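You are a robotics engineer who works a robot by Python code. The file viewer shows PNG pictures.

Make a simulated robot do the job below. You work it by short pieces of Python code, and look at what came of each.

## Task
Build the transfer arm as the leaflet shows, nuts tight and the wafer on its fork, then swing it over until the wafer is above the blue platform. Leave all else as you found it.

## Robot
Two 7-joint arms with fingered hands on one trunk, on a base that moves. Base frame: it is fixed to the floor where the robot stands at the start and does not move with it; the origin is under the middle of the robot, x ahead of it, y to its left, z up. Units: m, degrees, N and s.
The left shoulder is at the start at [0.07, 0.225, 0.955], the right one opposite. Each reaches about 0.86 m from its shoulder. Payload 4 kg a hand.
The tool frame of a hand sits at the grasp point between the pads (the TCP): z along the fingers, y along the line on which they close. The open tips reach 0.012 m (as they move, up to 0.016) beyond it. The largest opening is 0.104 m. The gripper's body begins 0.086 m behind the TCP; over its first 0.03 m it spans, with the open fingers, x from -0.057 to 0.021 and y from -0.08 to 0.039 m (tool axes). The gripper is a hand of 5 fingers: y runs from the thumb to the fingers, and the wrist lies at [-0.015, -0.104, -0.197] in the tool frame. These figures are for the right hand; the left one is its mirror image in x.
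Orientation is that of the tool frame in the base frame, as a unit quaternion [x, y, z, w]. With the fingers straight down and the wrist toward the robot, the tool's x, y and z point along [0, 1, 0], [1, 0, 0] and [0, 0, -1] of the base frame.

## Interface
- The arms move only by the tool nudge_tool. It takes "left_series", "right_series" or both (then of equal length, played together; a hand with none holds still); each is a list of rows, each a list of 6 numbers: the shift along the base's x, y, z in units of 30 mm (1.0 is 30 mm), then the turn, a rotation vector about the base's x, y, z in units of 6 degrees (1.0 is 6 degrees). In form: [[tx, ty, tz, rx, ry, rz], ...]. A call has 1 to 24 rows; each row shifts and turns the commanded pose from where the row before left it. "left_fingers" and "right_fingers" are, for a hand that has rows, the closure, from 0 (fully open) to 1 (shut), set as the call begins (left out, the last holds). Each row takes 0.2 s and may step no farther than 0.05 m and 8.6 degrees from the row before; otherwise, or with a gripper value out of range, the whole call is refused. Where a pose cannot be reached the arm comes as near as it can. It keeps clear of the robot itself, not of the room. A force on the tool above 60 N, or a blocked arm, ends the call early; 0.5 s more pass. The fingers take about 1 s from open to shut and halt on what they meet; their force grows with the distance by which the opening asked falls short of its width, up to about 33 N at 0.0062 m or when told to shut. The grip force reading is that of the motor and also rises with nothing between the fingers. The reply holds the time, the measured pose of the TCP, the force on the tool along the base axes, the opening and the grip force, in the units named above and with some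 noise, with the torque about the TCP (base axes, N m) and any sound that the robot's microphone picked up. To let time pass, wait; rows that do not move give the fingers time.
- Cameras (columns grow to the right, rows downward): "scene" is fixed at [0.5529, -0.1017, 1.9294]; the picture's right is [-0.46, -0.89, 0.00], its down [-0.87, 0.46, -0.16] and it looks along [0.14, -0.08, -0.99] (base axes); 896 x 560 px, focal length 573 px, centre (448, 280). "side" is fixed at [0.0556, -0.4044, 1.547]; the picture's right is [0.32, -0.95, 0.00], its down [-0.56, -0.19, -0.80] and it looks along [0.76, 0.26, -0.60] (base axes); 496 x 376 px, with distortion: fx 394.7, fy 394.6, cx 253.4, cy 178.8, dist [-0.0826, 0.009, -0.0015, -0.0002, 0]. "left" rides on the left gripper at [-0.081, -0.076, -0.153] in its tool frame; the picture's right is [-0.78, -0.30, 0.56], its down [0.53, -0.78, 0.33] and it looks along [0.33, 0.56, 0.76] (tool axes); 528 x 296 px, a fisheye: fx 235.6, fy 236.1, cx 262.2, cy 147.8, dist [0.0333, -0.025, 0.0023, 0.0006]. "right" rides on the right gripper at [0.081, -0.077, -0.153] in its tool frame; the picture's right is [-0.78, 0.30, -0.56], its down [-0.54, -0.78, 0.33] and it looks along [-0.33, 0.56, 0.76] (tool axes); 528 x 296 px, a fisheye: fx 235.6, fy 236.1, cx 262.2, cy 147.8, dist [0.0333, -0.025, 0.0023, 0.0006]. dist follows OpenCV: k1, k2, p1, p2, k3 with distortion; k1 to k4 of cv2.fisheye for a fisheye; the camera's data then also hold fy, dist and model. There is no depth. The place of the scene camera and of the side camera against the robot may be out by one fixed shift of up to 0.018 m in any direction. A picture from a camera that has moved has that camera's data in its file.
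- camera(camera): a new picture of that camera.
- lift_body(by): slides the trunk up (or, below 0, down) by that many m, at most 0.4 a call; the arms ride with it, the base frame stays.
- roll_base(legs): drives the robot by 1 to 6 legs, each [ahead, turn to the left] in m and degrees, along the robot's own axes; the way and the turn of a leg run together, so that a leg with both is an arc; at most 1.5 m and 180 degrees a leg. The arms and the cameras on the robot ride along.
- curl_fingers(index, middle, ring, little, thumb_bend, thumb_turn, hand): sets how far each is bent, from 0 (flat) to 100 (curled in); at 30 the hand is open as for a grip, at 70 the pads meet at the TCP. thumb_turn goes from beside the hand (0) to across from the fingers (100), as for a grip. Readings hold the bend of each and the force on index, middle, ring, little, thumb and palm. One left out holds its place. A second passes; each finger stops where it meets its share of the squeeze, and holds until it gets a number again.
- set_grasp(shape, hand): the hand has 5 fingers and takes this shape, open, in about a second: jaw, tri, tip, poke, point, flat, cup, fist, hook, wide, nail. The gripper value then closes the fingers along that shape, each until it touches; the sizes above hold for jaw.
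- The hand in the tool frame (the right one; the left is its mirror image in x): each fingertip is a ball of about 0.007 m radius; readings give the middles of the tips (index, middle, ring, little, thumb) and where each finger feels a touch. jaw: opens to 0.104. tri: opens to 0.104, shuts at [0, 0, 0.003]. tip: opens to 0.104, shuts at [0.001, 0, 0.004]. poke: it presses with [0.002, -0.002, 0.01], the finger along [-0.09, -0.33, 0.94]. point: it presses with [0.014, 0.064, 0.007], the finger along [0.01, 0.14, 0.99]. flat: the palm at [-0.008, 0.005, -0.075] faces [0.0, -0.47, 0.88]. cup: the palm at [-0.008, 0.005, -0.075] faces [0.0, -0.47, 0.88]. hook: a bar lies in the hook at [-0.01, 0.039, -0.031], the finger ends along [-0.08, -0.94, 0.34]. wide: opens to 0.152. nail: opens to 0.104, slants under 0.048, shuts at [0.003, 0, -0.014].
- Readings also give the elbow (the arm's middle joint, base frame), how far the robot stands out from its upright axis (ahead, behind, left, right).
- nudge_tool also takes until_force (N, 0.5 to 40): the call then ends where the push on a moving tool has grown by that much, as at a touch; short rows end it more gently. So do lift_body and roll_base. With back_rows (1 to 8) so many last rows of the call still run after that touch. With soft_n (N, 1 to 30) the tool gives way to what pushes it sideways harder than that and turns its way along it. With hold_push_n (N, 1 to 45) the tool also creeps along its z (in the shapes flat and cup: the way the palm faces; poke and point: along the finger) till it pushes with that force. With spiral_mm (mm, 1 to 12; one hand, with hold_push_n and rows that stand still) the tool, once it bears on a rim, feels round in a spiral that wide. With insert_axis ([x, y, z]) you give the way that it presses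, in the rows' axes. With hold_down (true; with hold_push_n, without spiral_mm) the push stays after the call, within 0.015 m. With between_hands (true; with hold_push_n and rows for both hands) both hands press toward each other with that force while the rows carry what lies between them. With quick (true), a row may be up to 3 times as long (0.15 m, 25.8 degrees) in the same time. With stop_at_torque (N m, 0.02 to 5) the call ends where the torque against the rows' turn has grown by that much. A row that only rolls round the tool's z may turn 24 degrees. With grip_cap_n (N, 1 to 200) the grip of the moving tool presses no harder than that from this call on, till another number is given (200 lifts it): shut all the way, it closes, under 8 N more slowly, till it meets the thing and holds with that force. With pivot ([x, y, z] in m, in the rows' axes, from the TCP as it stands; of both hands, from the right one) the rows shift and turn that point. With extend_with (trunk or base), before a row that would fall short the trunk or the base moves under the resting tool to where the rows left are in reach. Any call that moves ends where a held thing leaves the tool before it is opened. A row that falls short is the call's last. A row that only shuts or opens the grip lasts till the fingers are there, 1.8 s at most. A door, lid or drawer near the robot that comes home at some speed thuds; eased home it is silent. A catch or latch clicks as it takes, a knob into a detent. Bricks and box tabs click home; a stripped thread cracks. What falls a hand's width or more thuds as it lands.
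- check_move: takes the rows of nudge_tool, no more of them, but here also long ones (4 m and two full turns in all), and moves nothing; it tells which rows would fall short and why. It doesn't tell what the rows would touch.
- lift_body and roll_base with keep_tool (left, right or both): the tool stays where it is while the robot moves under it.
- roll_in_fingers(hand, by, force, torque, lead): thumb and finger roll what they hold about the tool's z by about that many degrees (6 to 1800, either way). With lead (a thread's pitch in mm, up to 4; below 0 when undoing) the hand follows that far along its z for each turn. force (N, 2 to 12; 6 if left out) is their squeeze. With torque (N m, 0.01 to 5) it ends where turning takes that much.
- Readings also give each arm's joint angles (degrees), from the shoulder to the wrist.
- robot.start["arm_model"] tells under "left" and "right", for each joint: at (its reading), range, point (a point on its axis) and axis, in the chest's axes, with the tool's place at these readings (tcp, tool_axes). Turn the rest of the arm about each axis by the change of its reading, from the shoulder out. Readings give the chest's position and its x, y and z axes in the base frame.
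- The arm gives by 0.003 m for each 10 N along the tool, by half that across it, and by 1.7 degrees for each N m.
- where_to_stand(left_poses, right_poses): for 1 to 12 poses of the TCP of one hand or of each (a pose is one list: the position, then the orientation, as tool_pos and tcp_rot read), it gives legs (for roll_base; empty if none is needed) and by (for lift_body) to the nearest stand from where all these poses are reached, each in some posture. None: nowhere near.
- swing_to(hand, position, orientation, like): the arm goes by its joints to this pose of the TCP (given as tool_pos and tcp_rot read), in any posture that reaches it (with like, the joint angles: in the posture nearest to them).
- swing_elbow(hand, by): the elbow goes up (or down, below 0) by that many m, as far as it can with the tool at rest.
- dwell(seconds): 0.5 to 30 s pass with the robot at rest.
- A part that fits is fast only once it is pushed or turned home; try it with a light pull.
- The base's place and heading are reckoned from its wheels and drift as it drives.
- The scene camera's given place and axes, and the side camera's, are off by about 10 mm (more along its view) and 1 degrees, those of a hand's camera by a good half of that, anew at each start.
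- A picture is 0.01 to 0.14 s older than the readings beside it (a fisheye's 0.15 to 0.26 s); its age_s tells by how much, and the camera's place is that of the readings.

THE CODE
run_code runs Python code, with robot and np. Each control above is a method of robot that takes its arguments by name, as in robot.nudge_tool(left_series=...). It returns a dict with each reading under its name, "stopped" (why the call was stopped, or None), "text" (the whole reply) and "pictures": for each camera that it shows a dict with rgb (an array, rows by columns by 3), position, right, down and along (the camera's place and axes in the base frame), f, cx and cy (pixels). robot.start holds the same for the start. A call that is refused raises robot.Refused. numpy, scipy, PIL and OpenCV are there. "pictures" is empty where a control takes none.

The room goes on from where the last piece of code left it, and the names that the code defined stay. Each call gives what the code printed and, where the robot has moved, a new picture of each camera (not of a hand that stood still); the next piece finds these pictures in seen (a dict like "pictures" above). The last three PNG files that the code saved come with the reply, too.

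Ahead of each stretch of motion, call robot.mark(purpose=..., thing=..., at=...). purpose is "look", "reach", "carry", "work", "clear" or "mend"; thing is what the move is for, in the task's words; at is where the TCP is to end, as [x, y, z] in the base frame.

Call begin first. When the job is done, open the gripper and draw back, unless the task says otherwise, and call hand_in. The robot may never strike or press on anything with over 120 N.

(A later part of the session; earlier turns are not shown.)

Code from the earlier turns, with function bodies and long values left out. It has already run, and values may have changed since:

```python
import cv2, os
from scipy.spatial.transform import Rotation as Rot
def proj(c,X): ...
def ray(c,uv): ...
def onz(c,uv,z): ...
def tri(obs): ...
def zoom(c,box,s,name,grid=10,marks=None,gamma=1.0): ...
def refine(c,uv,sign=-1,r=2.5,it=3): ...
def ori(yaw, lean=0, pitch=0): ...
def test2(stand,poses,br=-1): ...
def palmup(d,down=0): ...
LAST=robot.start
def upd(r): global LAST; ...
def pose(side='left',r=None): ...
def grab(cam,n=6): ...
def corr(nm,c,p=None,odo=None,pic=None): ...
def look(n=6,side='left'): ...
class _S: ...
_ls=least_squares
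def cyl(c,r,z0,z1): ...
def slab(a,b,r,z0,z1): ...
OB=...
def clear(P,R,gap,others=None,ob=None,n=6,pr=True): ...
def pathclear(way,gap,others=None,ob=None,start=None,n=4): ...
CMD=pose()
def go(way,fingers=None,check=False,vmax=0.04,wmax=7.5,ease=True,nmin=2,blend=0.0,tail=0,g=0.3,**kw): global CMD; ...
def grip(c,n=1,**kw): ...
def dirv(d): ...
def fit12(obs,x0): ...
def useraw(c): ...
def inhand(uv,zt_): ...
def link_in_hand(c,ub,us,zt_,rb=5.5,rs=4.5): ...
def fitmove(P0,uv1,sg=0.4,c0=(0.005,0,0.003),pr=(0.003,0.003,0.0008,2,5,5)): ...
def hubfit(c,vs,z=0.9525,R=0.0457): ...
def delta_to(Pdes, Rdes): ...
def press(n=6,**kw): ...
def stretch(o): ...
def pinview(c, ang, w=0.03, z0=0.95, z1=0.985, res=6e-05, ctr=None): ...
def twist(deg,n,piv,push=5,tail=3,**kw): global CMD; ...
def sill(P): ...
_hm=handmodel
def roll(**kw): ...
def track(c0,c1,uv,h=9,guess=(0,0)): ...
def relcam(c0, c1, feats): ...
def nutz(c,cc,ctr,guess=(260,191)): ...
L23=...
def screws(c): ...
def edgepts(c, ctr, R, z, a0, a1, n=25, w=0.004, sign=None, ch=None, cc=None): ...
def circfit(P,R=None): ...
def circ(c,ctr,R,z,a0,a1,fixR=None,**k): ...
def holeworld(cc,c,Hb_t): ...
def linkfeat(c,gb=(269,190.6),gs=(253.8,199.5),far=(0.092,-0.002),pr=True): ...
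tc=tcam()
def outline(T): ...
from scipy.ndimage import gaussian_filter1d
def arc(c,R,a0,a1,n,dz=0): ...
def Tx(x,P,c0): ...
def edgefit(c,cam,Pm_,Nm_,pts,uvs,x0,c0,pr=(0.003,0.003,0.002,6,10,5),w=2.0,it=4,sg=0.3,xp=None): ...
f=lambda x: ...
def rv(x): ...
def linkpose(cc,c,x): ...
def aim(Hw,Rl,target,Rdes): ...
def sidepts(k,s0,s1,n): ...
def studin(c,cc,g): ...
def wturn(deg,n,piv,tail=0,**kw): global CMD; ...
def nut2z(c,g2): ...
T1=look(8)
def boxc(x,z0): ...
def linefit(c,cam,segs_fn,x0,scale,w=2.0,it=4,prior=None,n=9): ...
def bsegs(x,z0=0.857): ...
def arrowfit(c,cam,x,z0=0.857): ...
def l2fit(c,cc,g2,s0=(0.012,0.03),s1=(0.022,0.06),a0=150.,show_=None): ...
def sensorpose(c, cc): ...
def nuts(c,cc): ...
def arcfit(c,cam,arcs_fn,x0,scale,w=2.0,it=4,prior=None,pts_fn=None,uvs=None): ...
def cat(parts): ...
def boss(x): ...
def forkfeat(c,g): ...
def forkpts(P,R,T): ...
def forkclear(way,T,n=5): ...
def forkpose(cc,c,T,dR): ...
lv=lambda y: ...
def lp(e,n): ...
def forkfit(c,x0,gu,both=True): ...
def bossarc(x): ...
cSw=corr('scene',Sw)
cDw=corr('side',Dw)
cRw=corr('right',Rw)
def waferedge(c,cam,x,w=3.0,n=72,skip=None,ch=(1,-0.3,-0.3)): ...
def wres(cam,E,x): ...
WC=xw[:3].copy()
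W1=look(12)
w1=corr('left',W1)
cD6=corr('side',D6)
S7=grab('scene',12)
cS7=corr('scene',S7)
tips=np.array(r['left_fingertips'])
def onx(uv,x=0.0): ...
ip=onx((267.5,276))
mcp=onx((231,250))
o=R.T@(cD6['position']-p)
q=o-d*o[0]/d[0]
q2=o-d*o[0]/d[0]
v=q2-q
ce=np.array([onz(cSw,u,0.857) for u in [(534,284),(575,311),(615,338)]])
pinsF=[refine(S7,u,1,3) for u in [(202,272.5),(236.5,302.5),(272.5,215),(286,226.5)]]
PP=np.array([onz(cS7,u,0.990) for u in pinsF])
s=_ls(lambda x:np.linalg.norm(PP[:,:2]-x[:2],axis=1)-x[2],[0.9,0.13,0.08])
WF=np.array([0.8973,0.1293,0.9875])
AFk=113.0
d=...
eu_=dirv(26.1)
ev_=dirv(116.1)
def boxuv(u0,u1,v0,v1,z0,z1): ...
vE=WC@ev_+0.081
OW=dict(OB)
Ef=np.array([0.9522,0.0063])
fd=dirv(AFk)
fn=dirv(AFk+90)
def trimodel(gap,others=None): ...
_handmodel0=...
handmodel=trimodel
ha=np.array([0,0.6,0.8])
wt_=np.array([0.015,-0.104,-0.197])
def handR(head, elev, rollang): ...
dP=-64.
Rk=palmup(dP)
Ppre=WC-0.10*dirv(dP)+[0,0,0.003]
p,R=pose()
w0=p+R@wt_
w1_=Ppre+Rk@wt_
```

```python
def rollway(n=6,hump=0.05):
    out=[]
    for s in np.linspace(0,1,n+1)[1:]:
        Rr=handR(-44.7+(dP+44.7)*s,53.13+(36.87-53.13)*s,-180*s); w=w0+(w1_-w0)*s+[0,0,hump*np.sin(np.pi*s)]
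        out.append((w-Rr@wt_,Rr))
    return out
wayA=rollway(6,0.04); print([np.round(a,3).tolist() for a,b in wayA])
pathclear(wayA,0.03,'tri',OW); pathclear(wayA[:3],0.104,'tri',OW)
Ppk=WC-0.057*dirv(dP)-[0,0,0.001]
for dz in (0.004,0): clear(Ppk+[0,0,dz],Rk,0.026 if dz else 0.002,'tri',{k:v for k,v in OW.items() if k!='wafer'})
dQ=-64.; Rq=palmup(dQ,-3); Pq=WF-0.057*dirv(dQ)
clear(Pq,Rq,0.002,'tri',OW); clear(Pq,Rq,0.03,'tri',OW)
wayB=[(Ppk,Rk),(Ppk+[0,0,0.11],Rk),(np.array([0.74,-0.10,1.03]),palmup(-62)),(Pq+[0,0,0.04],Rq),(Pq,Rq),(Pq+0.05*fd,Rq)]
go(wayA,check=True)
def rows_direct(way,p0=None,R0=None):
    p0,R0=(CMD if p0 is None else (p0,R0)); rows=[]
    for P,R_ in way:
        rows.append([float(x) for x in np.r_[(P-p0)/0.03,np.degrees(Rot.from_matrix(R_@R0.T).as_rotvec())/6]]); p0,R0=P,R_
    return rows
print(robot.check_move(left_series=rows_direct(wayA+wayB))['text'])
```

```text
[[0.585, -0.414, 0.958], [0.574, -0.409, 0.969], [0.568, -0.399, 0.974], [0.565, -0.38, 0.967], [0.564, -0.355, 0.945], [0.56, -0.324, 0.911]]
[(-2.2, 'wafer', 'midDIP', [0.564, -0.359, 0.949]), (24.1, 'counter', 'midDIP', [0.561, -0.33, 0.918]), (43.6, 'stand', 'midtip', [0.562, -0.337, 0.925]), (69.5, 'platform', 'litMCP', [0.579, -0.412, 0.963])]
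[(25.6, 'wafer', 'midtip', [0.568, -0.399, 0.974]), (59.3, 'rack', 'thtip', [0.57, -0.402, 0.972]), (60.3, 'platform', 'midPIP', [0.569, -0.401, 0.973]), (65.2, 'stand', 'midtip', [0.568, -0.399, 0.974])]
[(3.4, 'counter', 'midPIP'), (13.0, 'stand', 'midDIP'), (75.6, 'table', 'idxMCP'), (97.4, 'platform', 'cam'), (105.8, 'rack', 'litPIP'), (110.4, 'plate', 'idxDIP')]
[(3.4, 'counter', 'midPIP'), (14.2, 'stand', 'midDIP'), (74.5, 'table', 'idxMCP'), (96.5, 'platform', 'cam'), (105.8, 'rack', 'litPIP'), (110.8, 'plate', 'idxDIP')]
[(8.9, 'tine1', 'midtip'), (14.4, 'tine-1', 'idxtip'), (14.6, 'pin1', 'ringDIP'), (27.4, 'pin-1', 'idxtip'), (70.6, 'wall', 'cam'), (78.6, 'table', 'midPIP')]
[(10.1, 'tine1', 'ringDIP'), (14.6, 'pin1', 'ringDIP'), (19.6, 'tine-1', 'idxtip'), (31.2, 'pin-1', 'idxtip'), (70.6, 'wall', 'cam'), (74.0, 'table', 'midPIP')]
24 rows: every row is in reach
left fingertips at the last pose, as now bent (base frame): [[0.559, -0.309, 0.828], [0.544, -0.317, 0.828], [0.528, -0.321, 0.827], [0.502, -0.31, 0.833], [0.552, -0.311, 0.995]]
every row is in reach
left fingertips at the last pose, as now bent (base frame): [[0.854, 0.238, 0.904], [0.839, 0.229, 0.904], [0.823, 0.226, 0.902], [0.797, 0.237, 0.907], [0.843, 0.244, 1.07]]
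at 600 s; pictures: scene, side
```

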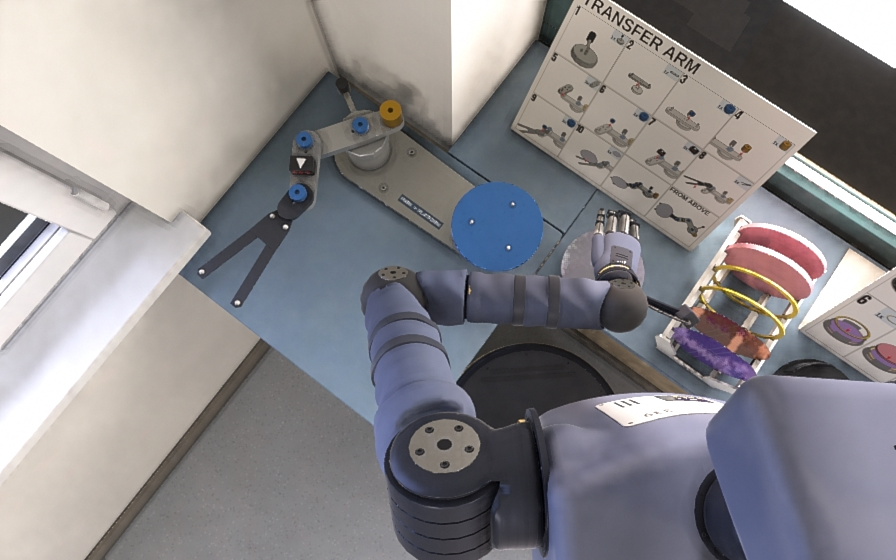

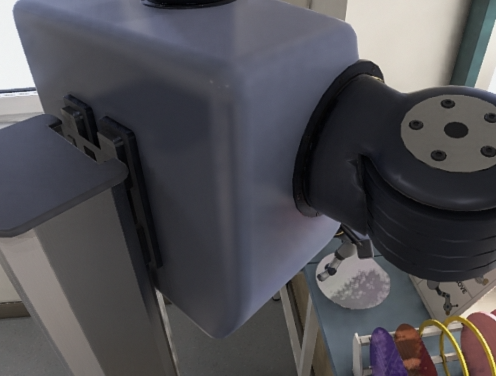

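```python
Ppre=WC-0.108*dirv(dP)+[0,0,0.002]; w1_=Ppre+Rk@wt_
def rollway(n=8):
    out=[]
    for s in np.linspace(0,1,n+1)[1:]:
        Rr=handR(-44.7+(dP+44.7)*s,53.13+(36.87-53.13)*s,-180*s); k=np.sin(np.pi/2*min(1,s*1.15))
        w=w0+(w1_-w0)*np.array([k,k,s**1.7])+[0,0,0.02*np.sin(np.pi*s)]
        out.append((w-Rr@wt_,Rr))
    return out
wayA=rollway(); print([np.round(a,3).tolist() for a,b in wayA])
pathclear(wayA,0.03,'tri',OW); pathclear(wayA[:3],0.104,'tri',OW)
Ppk=WC-0.062*dirv(dP)-[0,0,0.001]
wayB=[(Ppk,Rk),(Ppk+[0,0,0.11],Rk),(np.array([0.74,-0.10,1.03]),palmup(-62)),(Pq+[0,0,0.04],Rq),(Pq,Rq),(Pq+0.05*fd,Rq)]
print(robot.check_move(left_series=rows_direct(wayA+wayB))['text'][:300])
zoom(W1,(215,95,275,296),5,'a.png',grid=10,gamma=0.7)
# junction of the table, counter and filler board, seen by three cameras
print(tri([(cSw,(563.5,233.5)),(cRw,(93,194.5))]))
print(tri([(corr('left',L23),(431.5,24)),(cSw,(563.5,233.5))]))
print(tri([(corr('left',L23),(425,99)),(cSw,(528,280.5)),(cDw,(302.5,264))]))
```

```text
[[0.58, -0.396, 0.959], [0.562, -0.376, 0.969], [0.55, -0.358, 0.976], [0.543, -0.342, 0.978], [0.541, -0.329, 0.973], [0.544, -0.32, 0.96], [0.55, -0.318, 0.939], [0.557, -0.317, 0.91]]
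[(22.8, 'wafer', 'idxtip', [0.553, -0.317, 0.926]), (31.3, 'counter', 'idxtip', [0.557, -0.317, 0.91]), (52.7, 'stand', 'idxtip', [0.557, -0.317, 0.91]), (69.7, 'platform', 'midPIP', [0.551, -0.36, 0.976])]
[(28.7, 'wafer', 'midtip', [0.598, -0.413, 0.948]), (58.0, 'platform', 'midPIP', [0.55, -0.358, 0.976]), (68.7, 'stand', 'midtip', [0.598, -0.413, 0.948]), (77.0, 'rack', 'thtip', [0.55, -0.358, 0.976])]
every row is in reach
left fingertips at the last pose, as now bent (base frame): [[0.854, 0.238, 0.904], [0.839, 0.229, 0.904], [0.823, 0.226, 0.902], [0.797, 0.237, 0.907], [0.843, 0.244, 1.07]]
(array([ 0.70224749, -0.4010425 ,  0.85567469]), [array([0.2, 0.4]), array([ 0. , -0.3])])
(array([ 0.7041031 , -0.4008707 ,  0.85464404]), [array([ 0.7, -0. ]), array([-0.4, -0.2])])
(array([ 0.65408311, -0.30025729,  0.85604451]), [array([-1.5,  2.6]), array([ 2.2, -1. ]), array([-0.7, -0.4])])
at 600 s; pictures: scene, side, a.png
```

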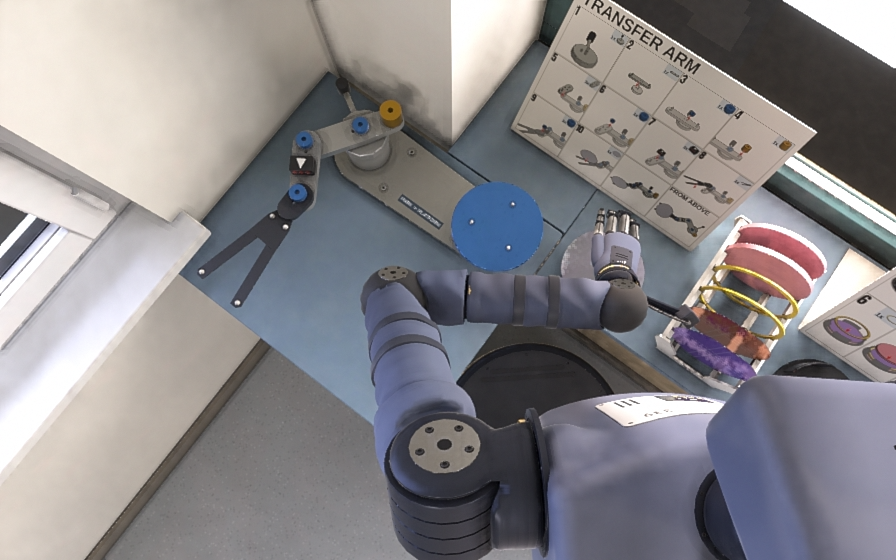

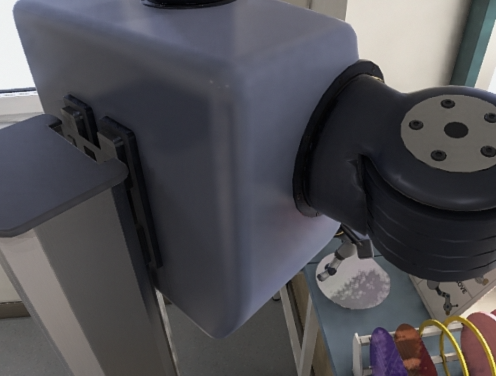

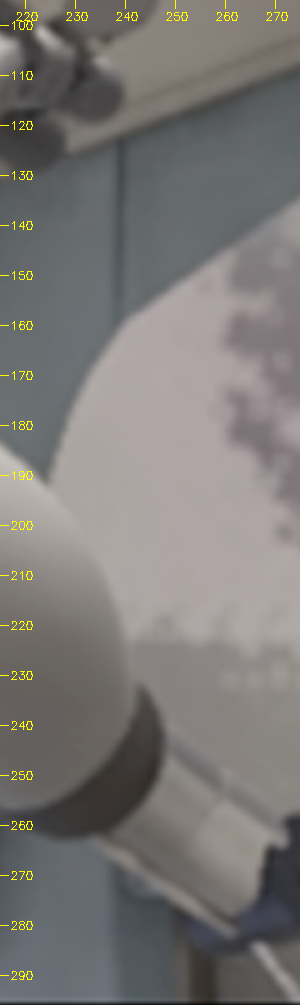

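```python
robot.mark(purpose='reach',thing='wafer',at=[float(x) for x in Ppk])
r=upd(robot.set_grasp(shape='tri',hand='left'))
r=go(wayA,fingers=0.7,vmax=0.03,wmax=8.3,blend=0.4,tail=2)
print(r['left_fingertips'])
W2=look(12); w2=corr('left',W2); D7=grab('side',12); cD7=corr('side',D7)
zoom(W2,(130,60,400,296),4.3,'a.png',grid=10,gamma=0.7,marks=proj(w2,arc(WC,0.075,0,345,24)[0]))
zoom(D7,(280,220,400,340),8,'d.png',grid=10,gamma=0.6)
```

```text
t 606.3 stop: None | pos [ 0.5569 -0.3178  0.9106] yaw/lean/pitch [-13.58 129.55 -89.46] F [-0.3, -0.1, 1.1] M [0.01, -0.03, 0.01] gap 0.0315 grip 0.1
   q [-42.7, 10.9, -29.7, 113.6, 3.3, -19.3, 159.9] elbow [0.3025, 0.0961, 1.1314] ff [0.0, 0.0, 0.1, 0.0, 0.0, 0.0] chest z 1.3803
   meas-cmd mm [ 0.3 -1.1  1. ] deg [-0.13 -0.53 -0.03]
   > left_mean force: [0.19, 0.27, 0.03]
   > left joints allow a turn about the tool's z of: [30.0, -40.0]
[[-0.009, 0.0228, 0.0043], [0.0092, 0.0229, 0.004], [0.025, -0.0074, -0.0552], [0.0359, -0.0082, -0.0616], [0.0002, -0.0247, 0.003]]
at 606 s; pictures: scene, left, side, a.png, d.png
```

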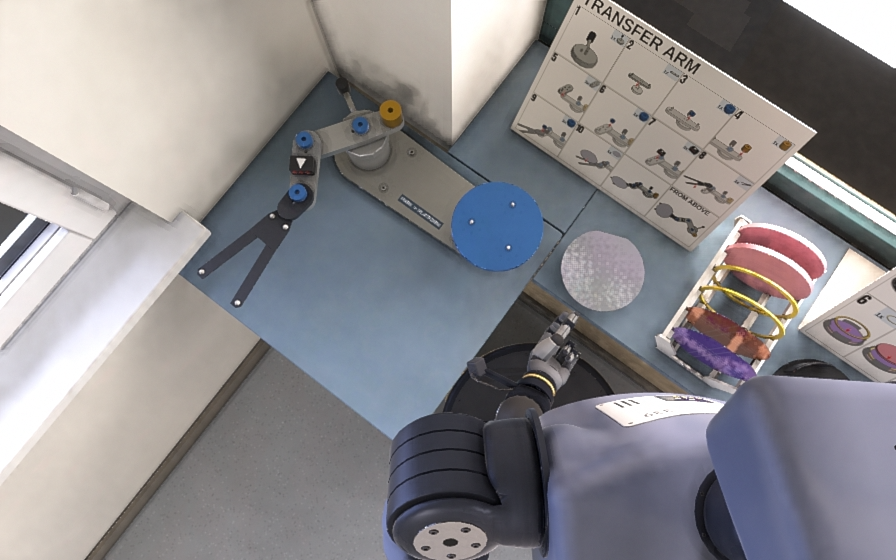

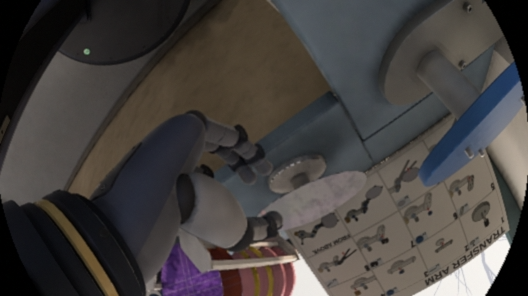

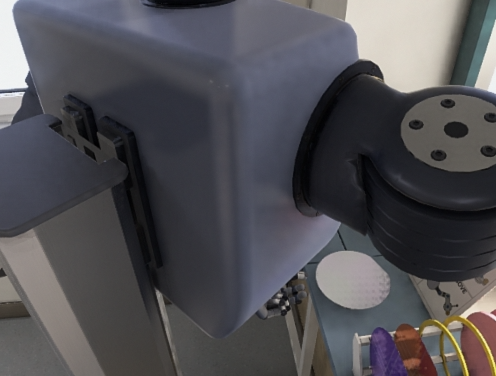

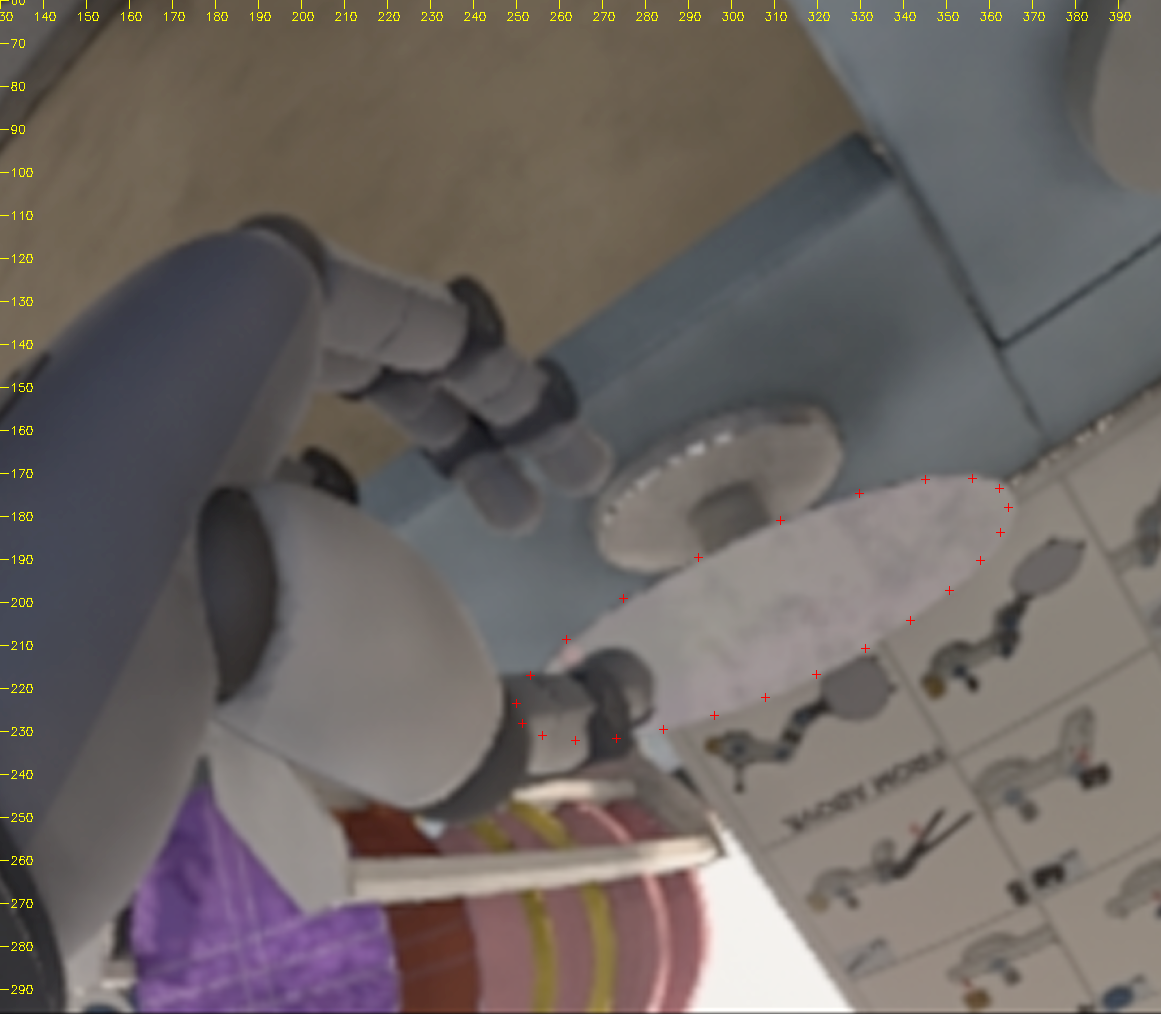

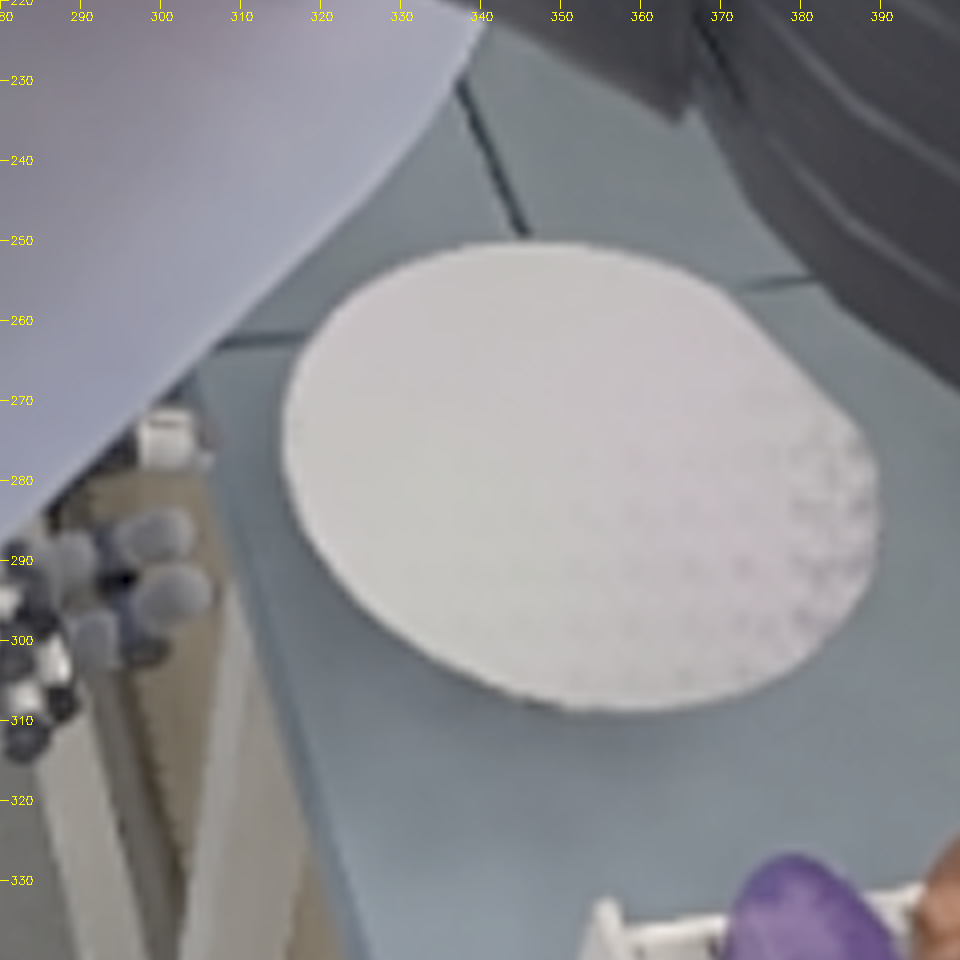

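```python
def wafpts(x,A):
    # x: centre, tilt about x and y (deg), flat direction
    rr=np.array([min(0.075,0.0693/max(np.cos(np.radians(a-x[5])),1e-3)) for a in A]); P=rr[:,None]*np.array([dirv(a) for a in A])
    return P@rv([x[3],x[4],0]).T+x[:3]
def wafit(c,cam,x0,A,prior,w=2.5,it=4,ch=(1,-0.45,-0.3),pr=True):
    x=np.array(x0,float); A=np.array(A,float)
    for k in range(it):
        u=proj(cam,wafpts(x,A)); t=proj(cam,wafpts(x,A+0.3))-u; t/=np.linalg.norm(t,axis=1)[:,None]; nn=np.c_[t[:,1],-t[:,0]]
        nn*=np.sign(((u-proj(cam,x[None,:3]))*nn).sum(1))[:,None]
        ss=np.arange(-w-2,w+2.01,0.1); Q=(u[:,None,:]+ss[None,:,None]*nn[:,None,:]).astype(np.float32)
        v=cv2.remap(c['f32'],Q[...,0],Q[...,1],cv2.INTER_CUBIC); d=np.linalg.norm(gaussian_filter1d(v,5,axis=1,order=1),axis=2); d[:,np.abs(ss)>w]=0
        E=u+ss[d.argmax(1)][:,None]*nn; wt=np.clip(d.max(1)/0.8,0.1,1)
        f=lambda x: np.r_[((proj(cam,wafpts(x,A))-E)*nn).sum(1)*wt/0.25,(x-np.array(x0))/np.array(prior)]
        s=_ls(f,x,x_scale=[1e-3]*3+[1,1,1],loss='soft_l1'); x=s.x
    sd=np.sqrt(np.diag(np.linalg.inv(s.jac.T@s.jac)))
    if pr: print('wafer',np.round(x[:3],4),np.round(x[3:],2),'sd',np.round(sd[:3]*1000,1),np.round(sd[3:],1),'rms',round(np.sqrt((f(x)**2).mean()),2))
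    return x,E
Aw=np.arange(-70,176,5)
xw2,E=wafit(W2,w2,[*WC,0,0,-44],Aw,[0.01,0.01,0.01,0.15,0.15,1])
A1=np.r_[np.arange(-190,20,5)]
xw1,_=wafit(W1,w1 if isinstance(w1,dict) else corr('left',W1),[*WC,0,0,-44],A1,[0.01,0.01,0.01,0.15,0.15,3])
zoom(W2,(240,150,380,250),8,'a.png',grid=10,gamma=0.7,marks=E)
Wn=xw2[:3]; Ppk=Wn-0.062*dirv(dP)+[0,0,0.0003]
for d_mid,dq in[(-62,-64),(-56,-60),(-50,-56)]:
    Rq=palmup(dq,-3); Pq=WF-0.062*dirv(dq)
    wayB=[(Ppk,Rk),(Ppk+[0,0,0.11],Rk),(np.array([0.74,-0.10,1.03]),palmup(d_mid)),(Pq+[0,0,0.04],Rq),(Pq,Rq),(Pq+0.05*fd,Rq)]
    print(d_mid,dq,robot.check_move(left_series=rows_direct(wayB))['text'][:260])
```

```text
wafer [ 0.5997 -0.3996  0.9137] [  0.42   1.08 -44.06] sd [0.2 0.6 0.3] [0.1 0.1 0.9] rms 2.87
wafer [ 0.6058 -0.4137  0.9072] [-3.000e-02 -2.000e-02 -4.427e+01] sd [0.2 0.2 0.4] [0.1 0.1 0.5] rms 1.11
-62 -64 every row is in reach
left fingertips at the last pose, as now bent (base frame): [[0.86, 0.231, 0.964], [0.844, 0.223, 0.964], [0.803, 0.27, 0.991], [0.79, 0.271, 0.992], [0.851, 0.23, 1.011]]
-56 -60 every row is in reach
left fingertips at the last pose, as now bent (base frame): [[0.857, 0.229, 0.964], [0.841, 0.22, 0.964], [0.797, 0.265, 0.991], [0.784, 0.265, 0.992], [0.847, 0.228, 1.011]]
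-50 -56 every row is in reach
left fingertips at the last pose, as now bent (base frame): [[0.853, 0.228, 0.964], [0.838, 0.218, 0.964], [0.791, 0.259, 0.991], [0.778, 0.258, 0.992], [0.843, 0.225, 1.011]]
at 606 s; pictures: scene, side, a.png
```

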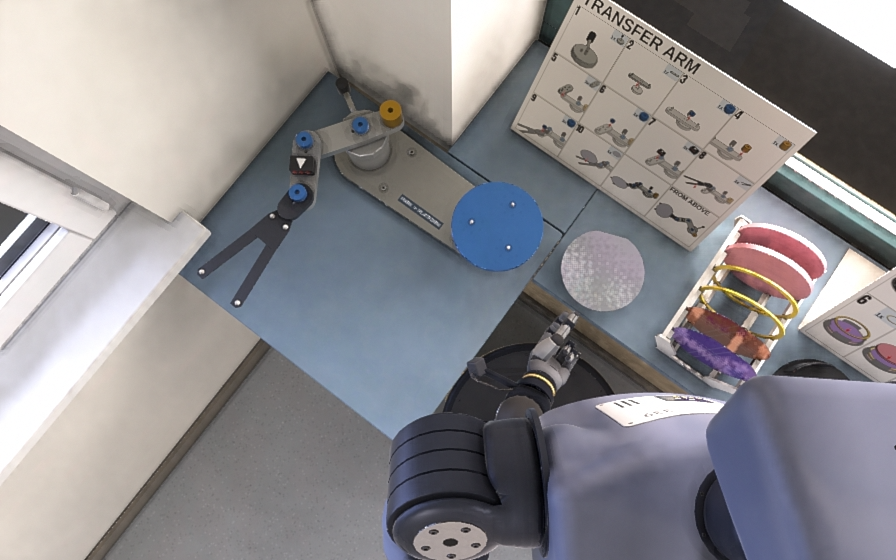

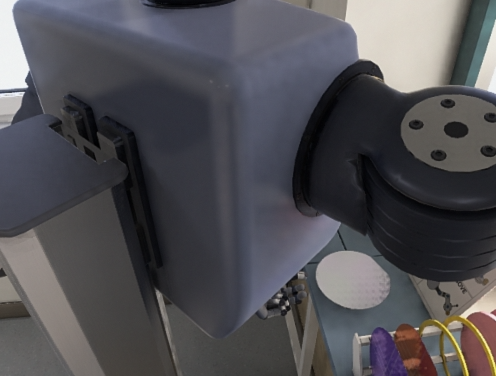

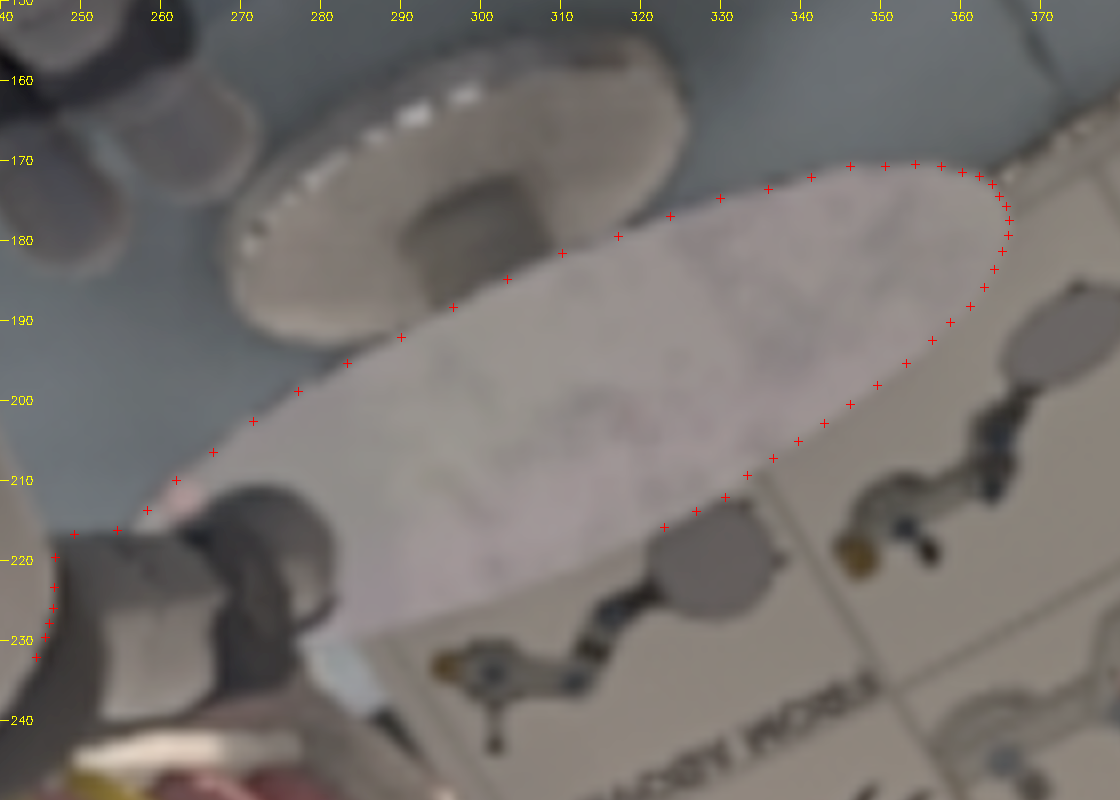

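```python
print(pose())
print(WC, WF, AFk, dP)
print(LAST.keys())
```

```text
(array([ 0.5569, -0.3178,  0.9106]), array([[-0.89898193,  0.00921505,  0.43788877],
       [-0.43792472, -0.00222587, -0.89900889],
       [-0.00730973, -0.99995506,  0.00603652]]))
[ 0.60398207 -0.41380095  0.90764674] [0.8973 0.1293 0.9875] 113.0 -64.0
dict_keys(['stopped', 'text', 'time_s', 'left_tool_pos', 'left_tcp_rot', 'left_contact_force', 'left_mean force', 'left_moment', 'left_finger_gap', 'left_grasp_force', 'left_shape', 'left_bend', 'left_finger forces', 'left_fingertips', 'left_joint angles', 'left_elbow', 'right_tool_pos', 'right_tcp_rot', 'right_contact_force', 'right_mean force', 'right_moment', 'right_finger_gap', 'right_grasp_force', 'right_shape', 'right_bend', 'right_finger forces', 'right_fingertips', 'right_joint angles', 'right_elbow', "left joints allow a turn about the tool's z of", 'trunk travel left (down, up)', 'robot x, y, heading', 'stands out', 'chest position', 'chest axes', 'pictures'])
at 606 s; pictures: none, as the robot has not moved
```

```python
W3=look(8); w3=corr('left',W3)
for ang in [np.arange(-120,131,5.0), np.arange(-130,121,5.0), np.arange(-110,111,5.0)]:
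    xw3,E3=wafit(W3,w3,[*WC,0,0,-44],ang,[0.004,0.004,0.003,0.3,0.3,3])
im=cv2.resize(W3['rgb'],None,fx=3,fy=3,interpolation=cv2.INTER_CUBIC)
for p in proj(w3,wafpts(xw3,np.arange(-180,180,10.))): cv2.circle(im,(int((p[0]+0.5)*3),int((p[1]+0.5)*3)),2,(255,0,0),-1)
from PIL import Image
Image.fromarray(im).save('a.png')
S3=grab('scene',4); Image.fromarray(cv2.resize(S3['rgb'],None,fx=1.6,fy=1.6,interpolation=cv2.INTER_CUBIC)).save('b.png')
D3=grab('side',4); Image.fromarray(cv2.resize(D3['rgb'],None,fx=2.5,fy=2.5,interpolation=cv2.INTER_CUBIC)).save('c.png')
print(LAST['left_fingertips'])
```

```text
wafer [ 0.6072 -0.4161  0.9075] [ -0.1   -0.11 -40.33] sd [0.7 1.5 0.5] [0.1 0.1 1.9] rms 0.93
wafer [ 0.6078 -0.4175  0.907 ] [ -0.16  -0.25 -39.58] sd [0.9 2.  0.7] [0.1 0.1 2.2] rms 1.75
wafer [ 0.6075 -0.4168  0.9073] [ -0.12  -0.12 -39.72] sd [1.2 2.6 0.8] [0.2 0.1 2. ] rms 0.94
[[-0.009, 0.0228, 0.0043], [0.0092, 0.0229, 0.004], [0.025, -0.0074, -0.0552], [0.0359, -0.0082, -0.0616], [0.0002, -0.0247, 0.003]]
at 606 s; pictures: a.png, b.png, c.png
```

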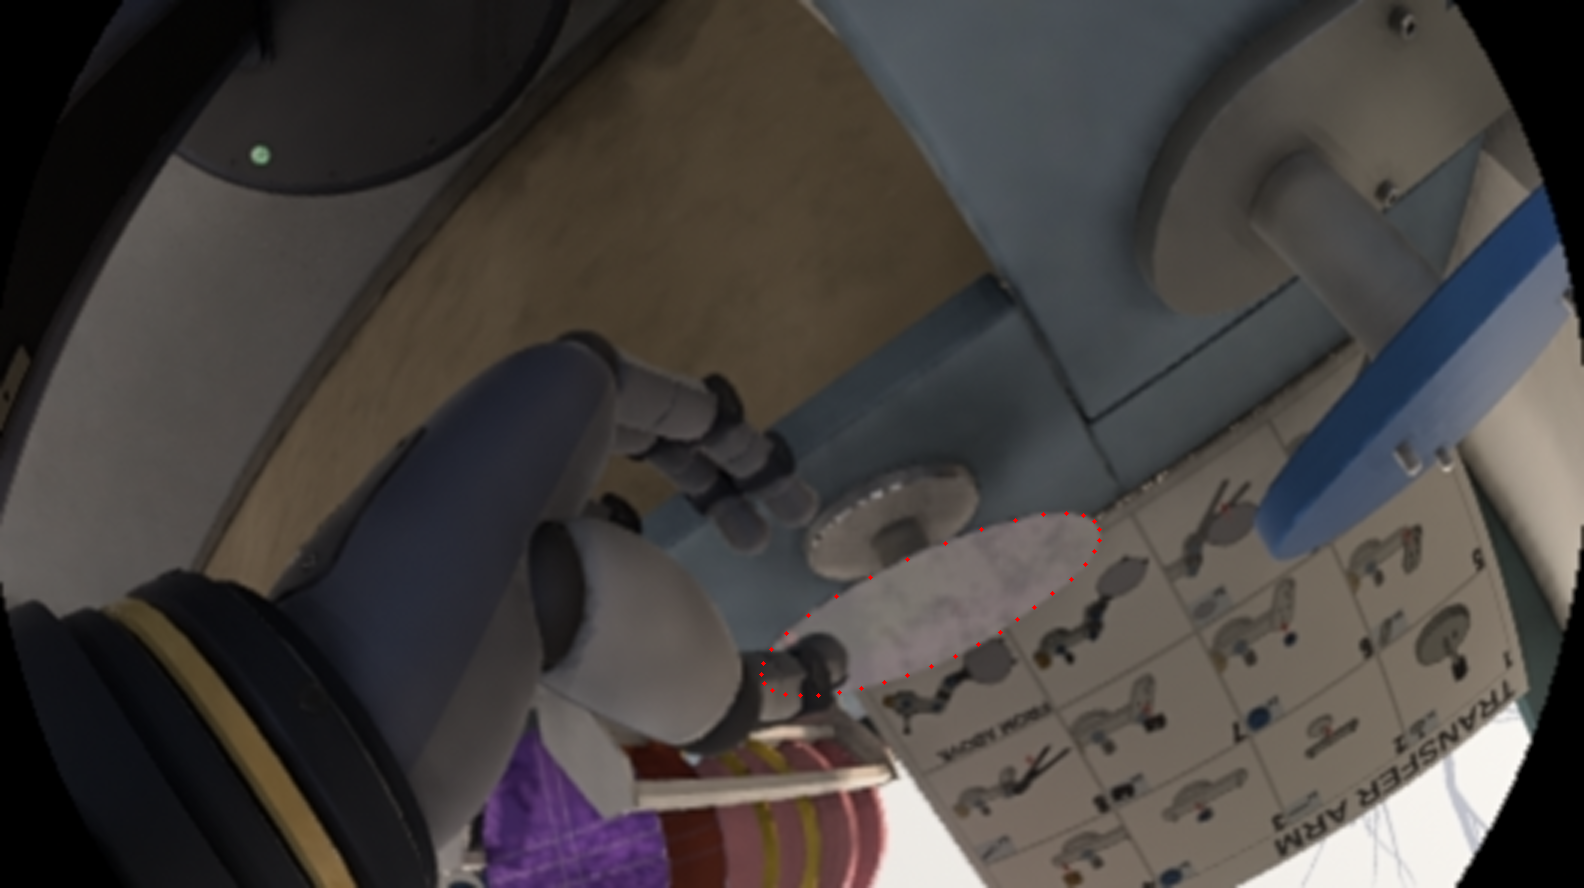

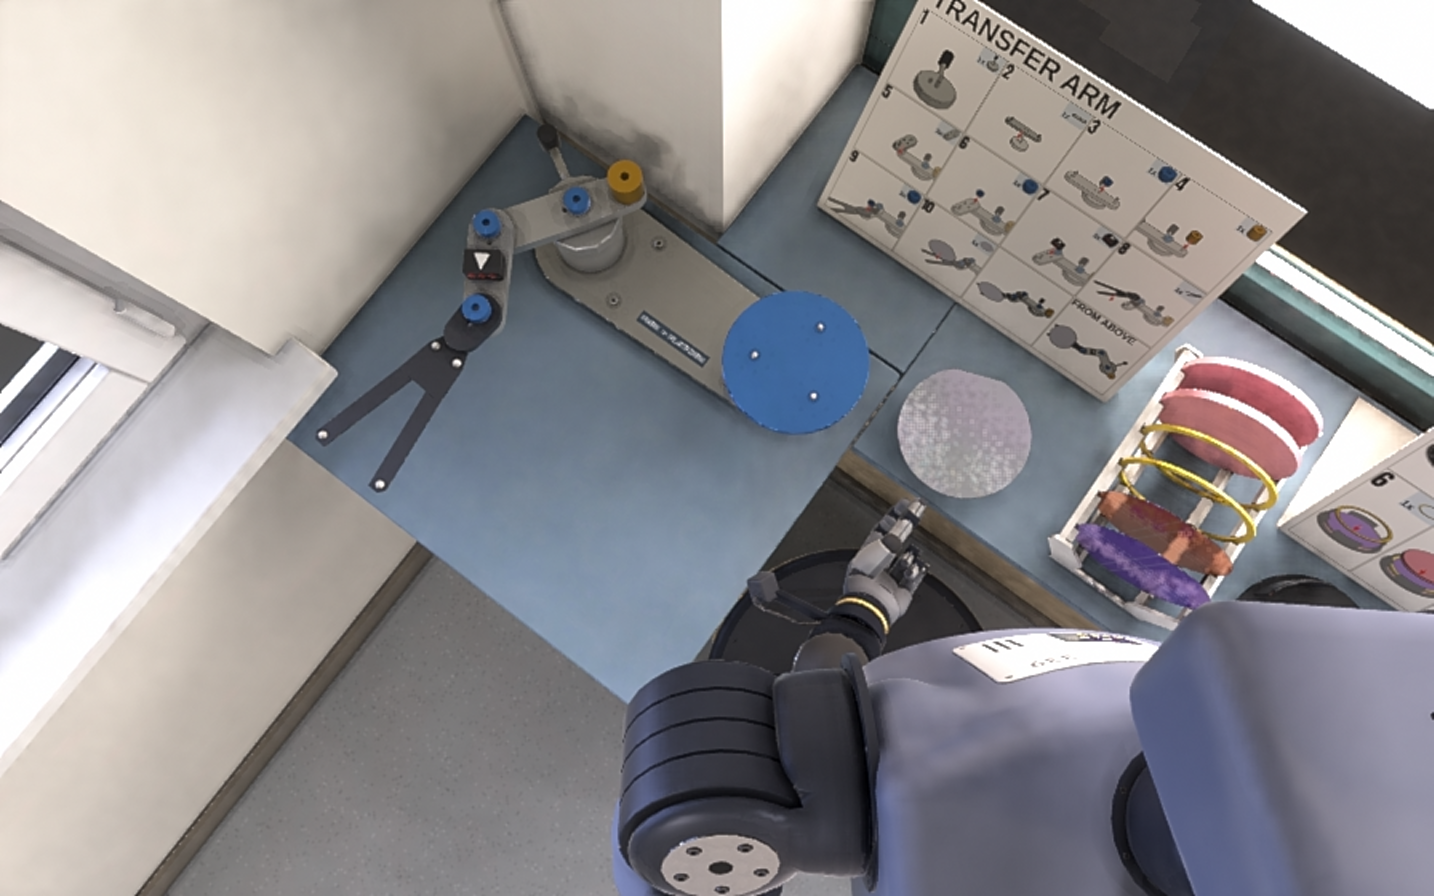

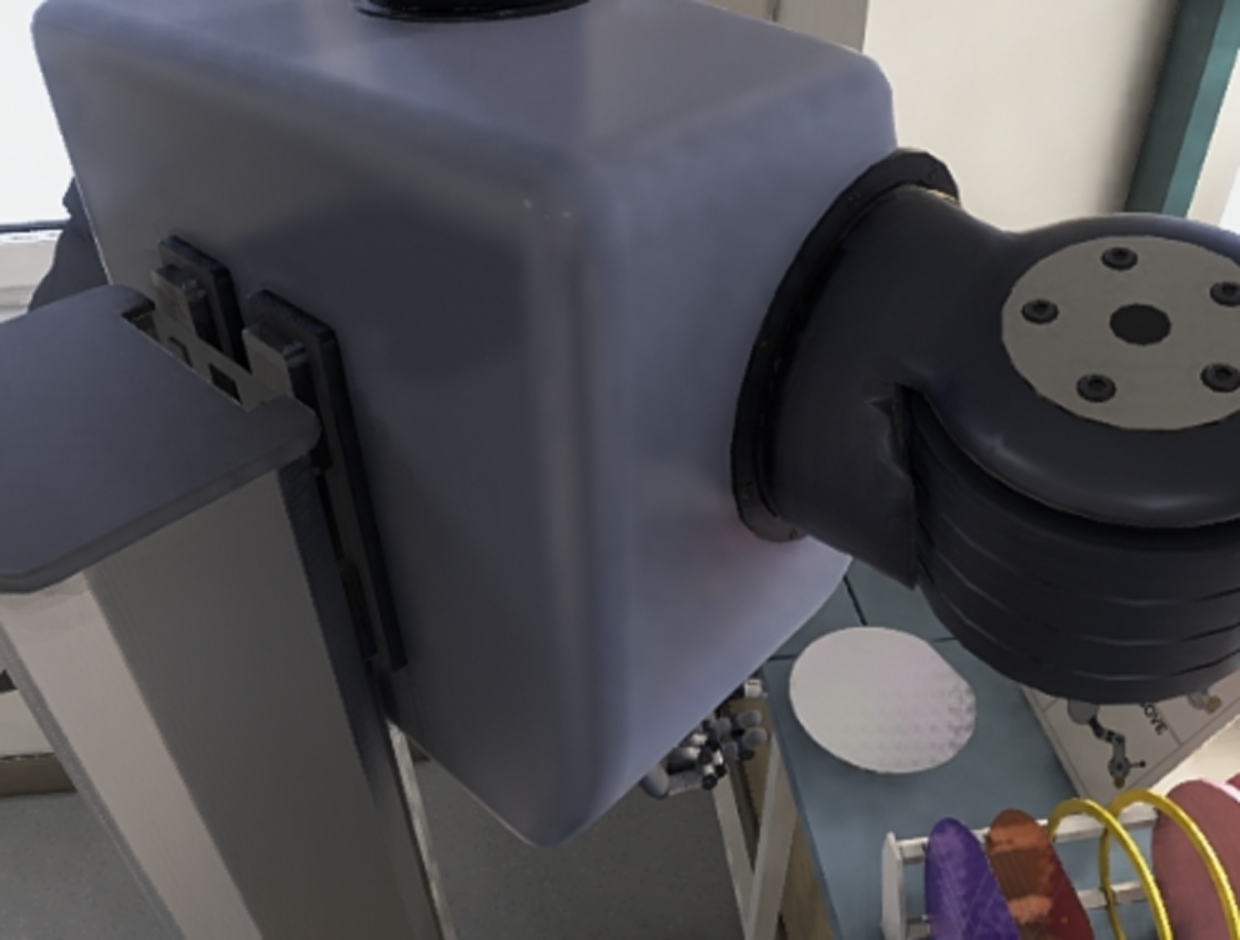

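```python
W4=grab('left',16)
a=W4['f32'][170:250,280:430]
a=cv2.resize(a,None,fx=9,fy=9,interpolation=cv2.INTER_CUBIC); a=np.clip((a-20)*1.8,0,255).astype(np.uint8)
Image.fromarray(a[::-1,::-1]).save('a.png')
S4=grab('scene',16)
a=S4['f32'][125:255,560:730]
a=cv2.resize(a,None,fx=8,fy=8,interpolation=cv2.INTER_CUBIC); Image.fromarray(np.clip(a*1.3,0,255).astype(np.uint8)).save('b.png')
R4=grab('right',8); Image.fromarray(cv2.resize(R4['rgb'],None,fx=3,fy=3,interpolation=cv2.INTER_CUBIC)).save('c.png')
print(OW.keys())
```

```text
dict_keys(['wall', 'pillar', 'table', 'hub', 'knob', 'lever', 'plate', 'platform', 'sill', 'L1', 'L1stud', 'nut1', 'weight', 'L2', 'L2stud', 'nut2', 'sensor', 'fork', 'counter', 'wafer', 'stand', 'rack', 'tine-1', 'pin-1', 'tine1', 'pin1', 'nut3'])
at 606 s; pictures: a.png, b.png, c.png
```

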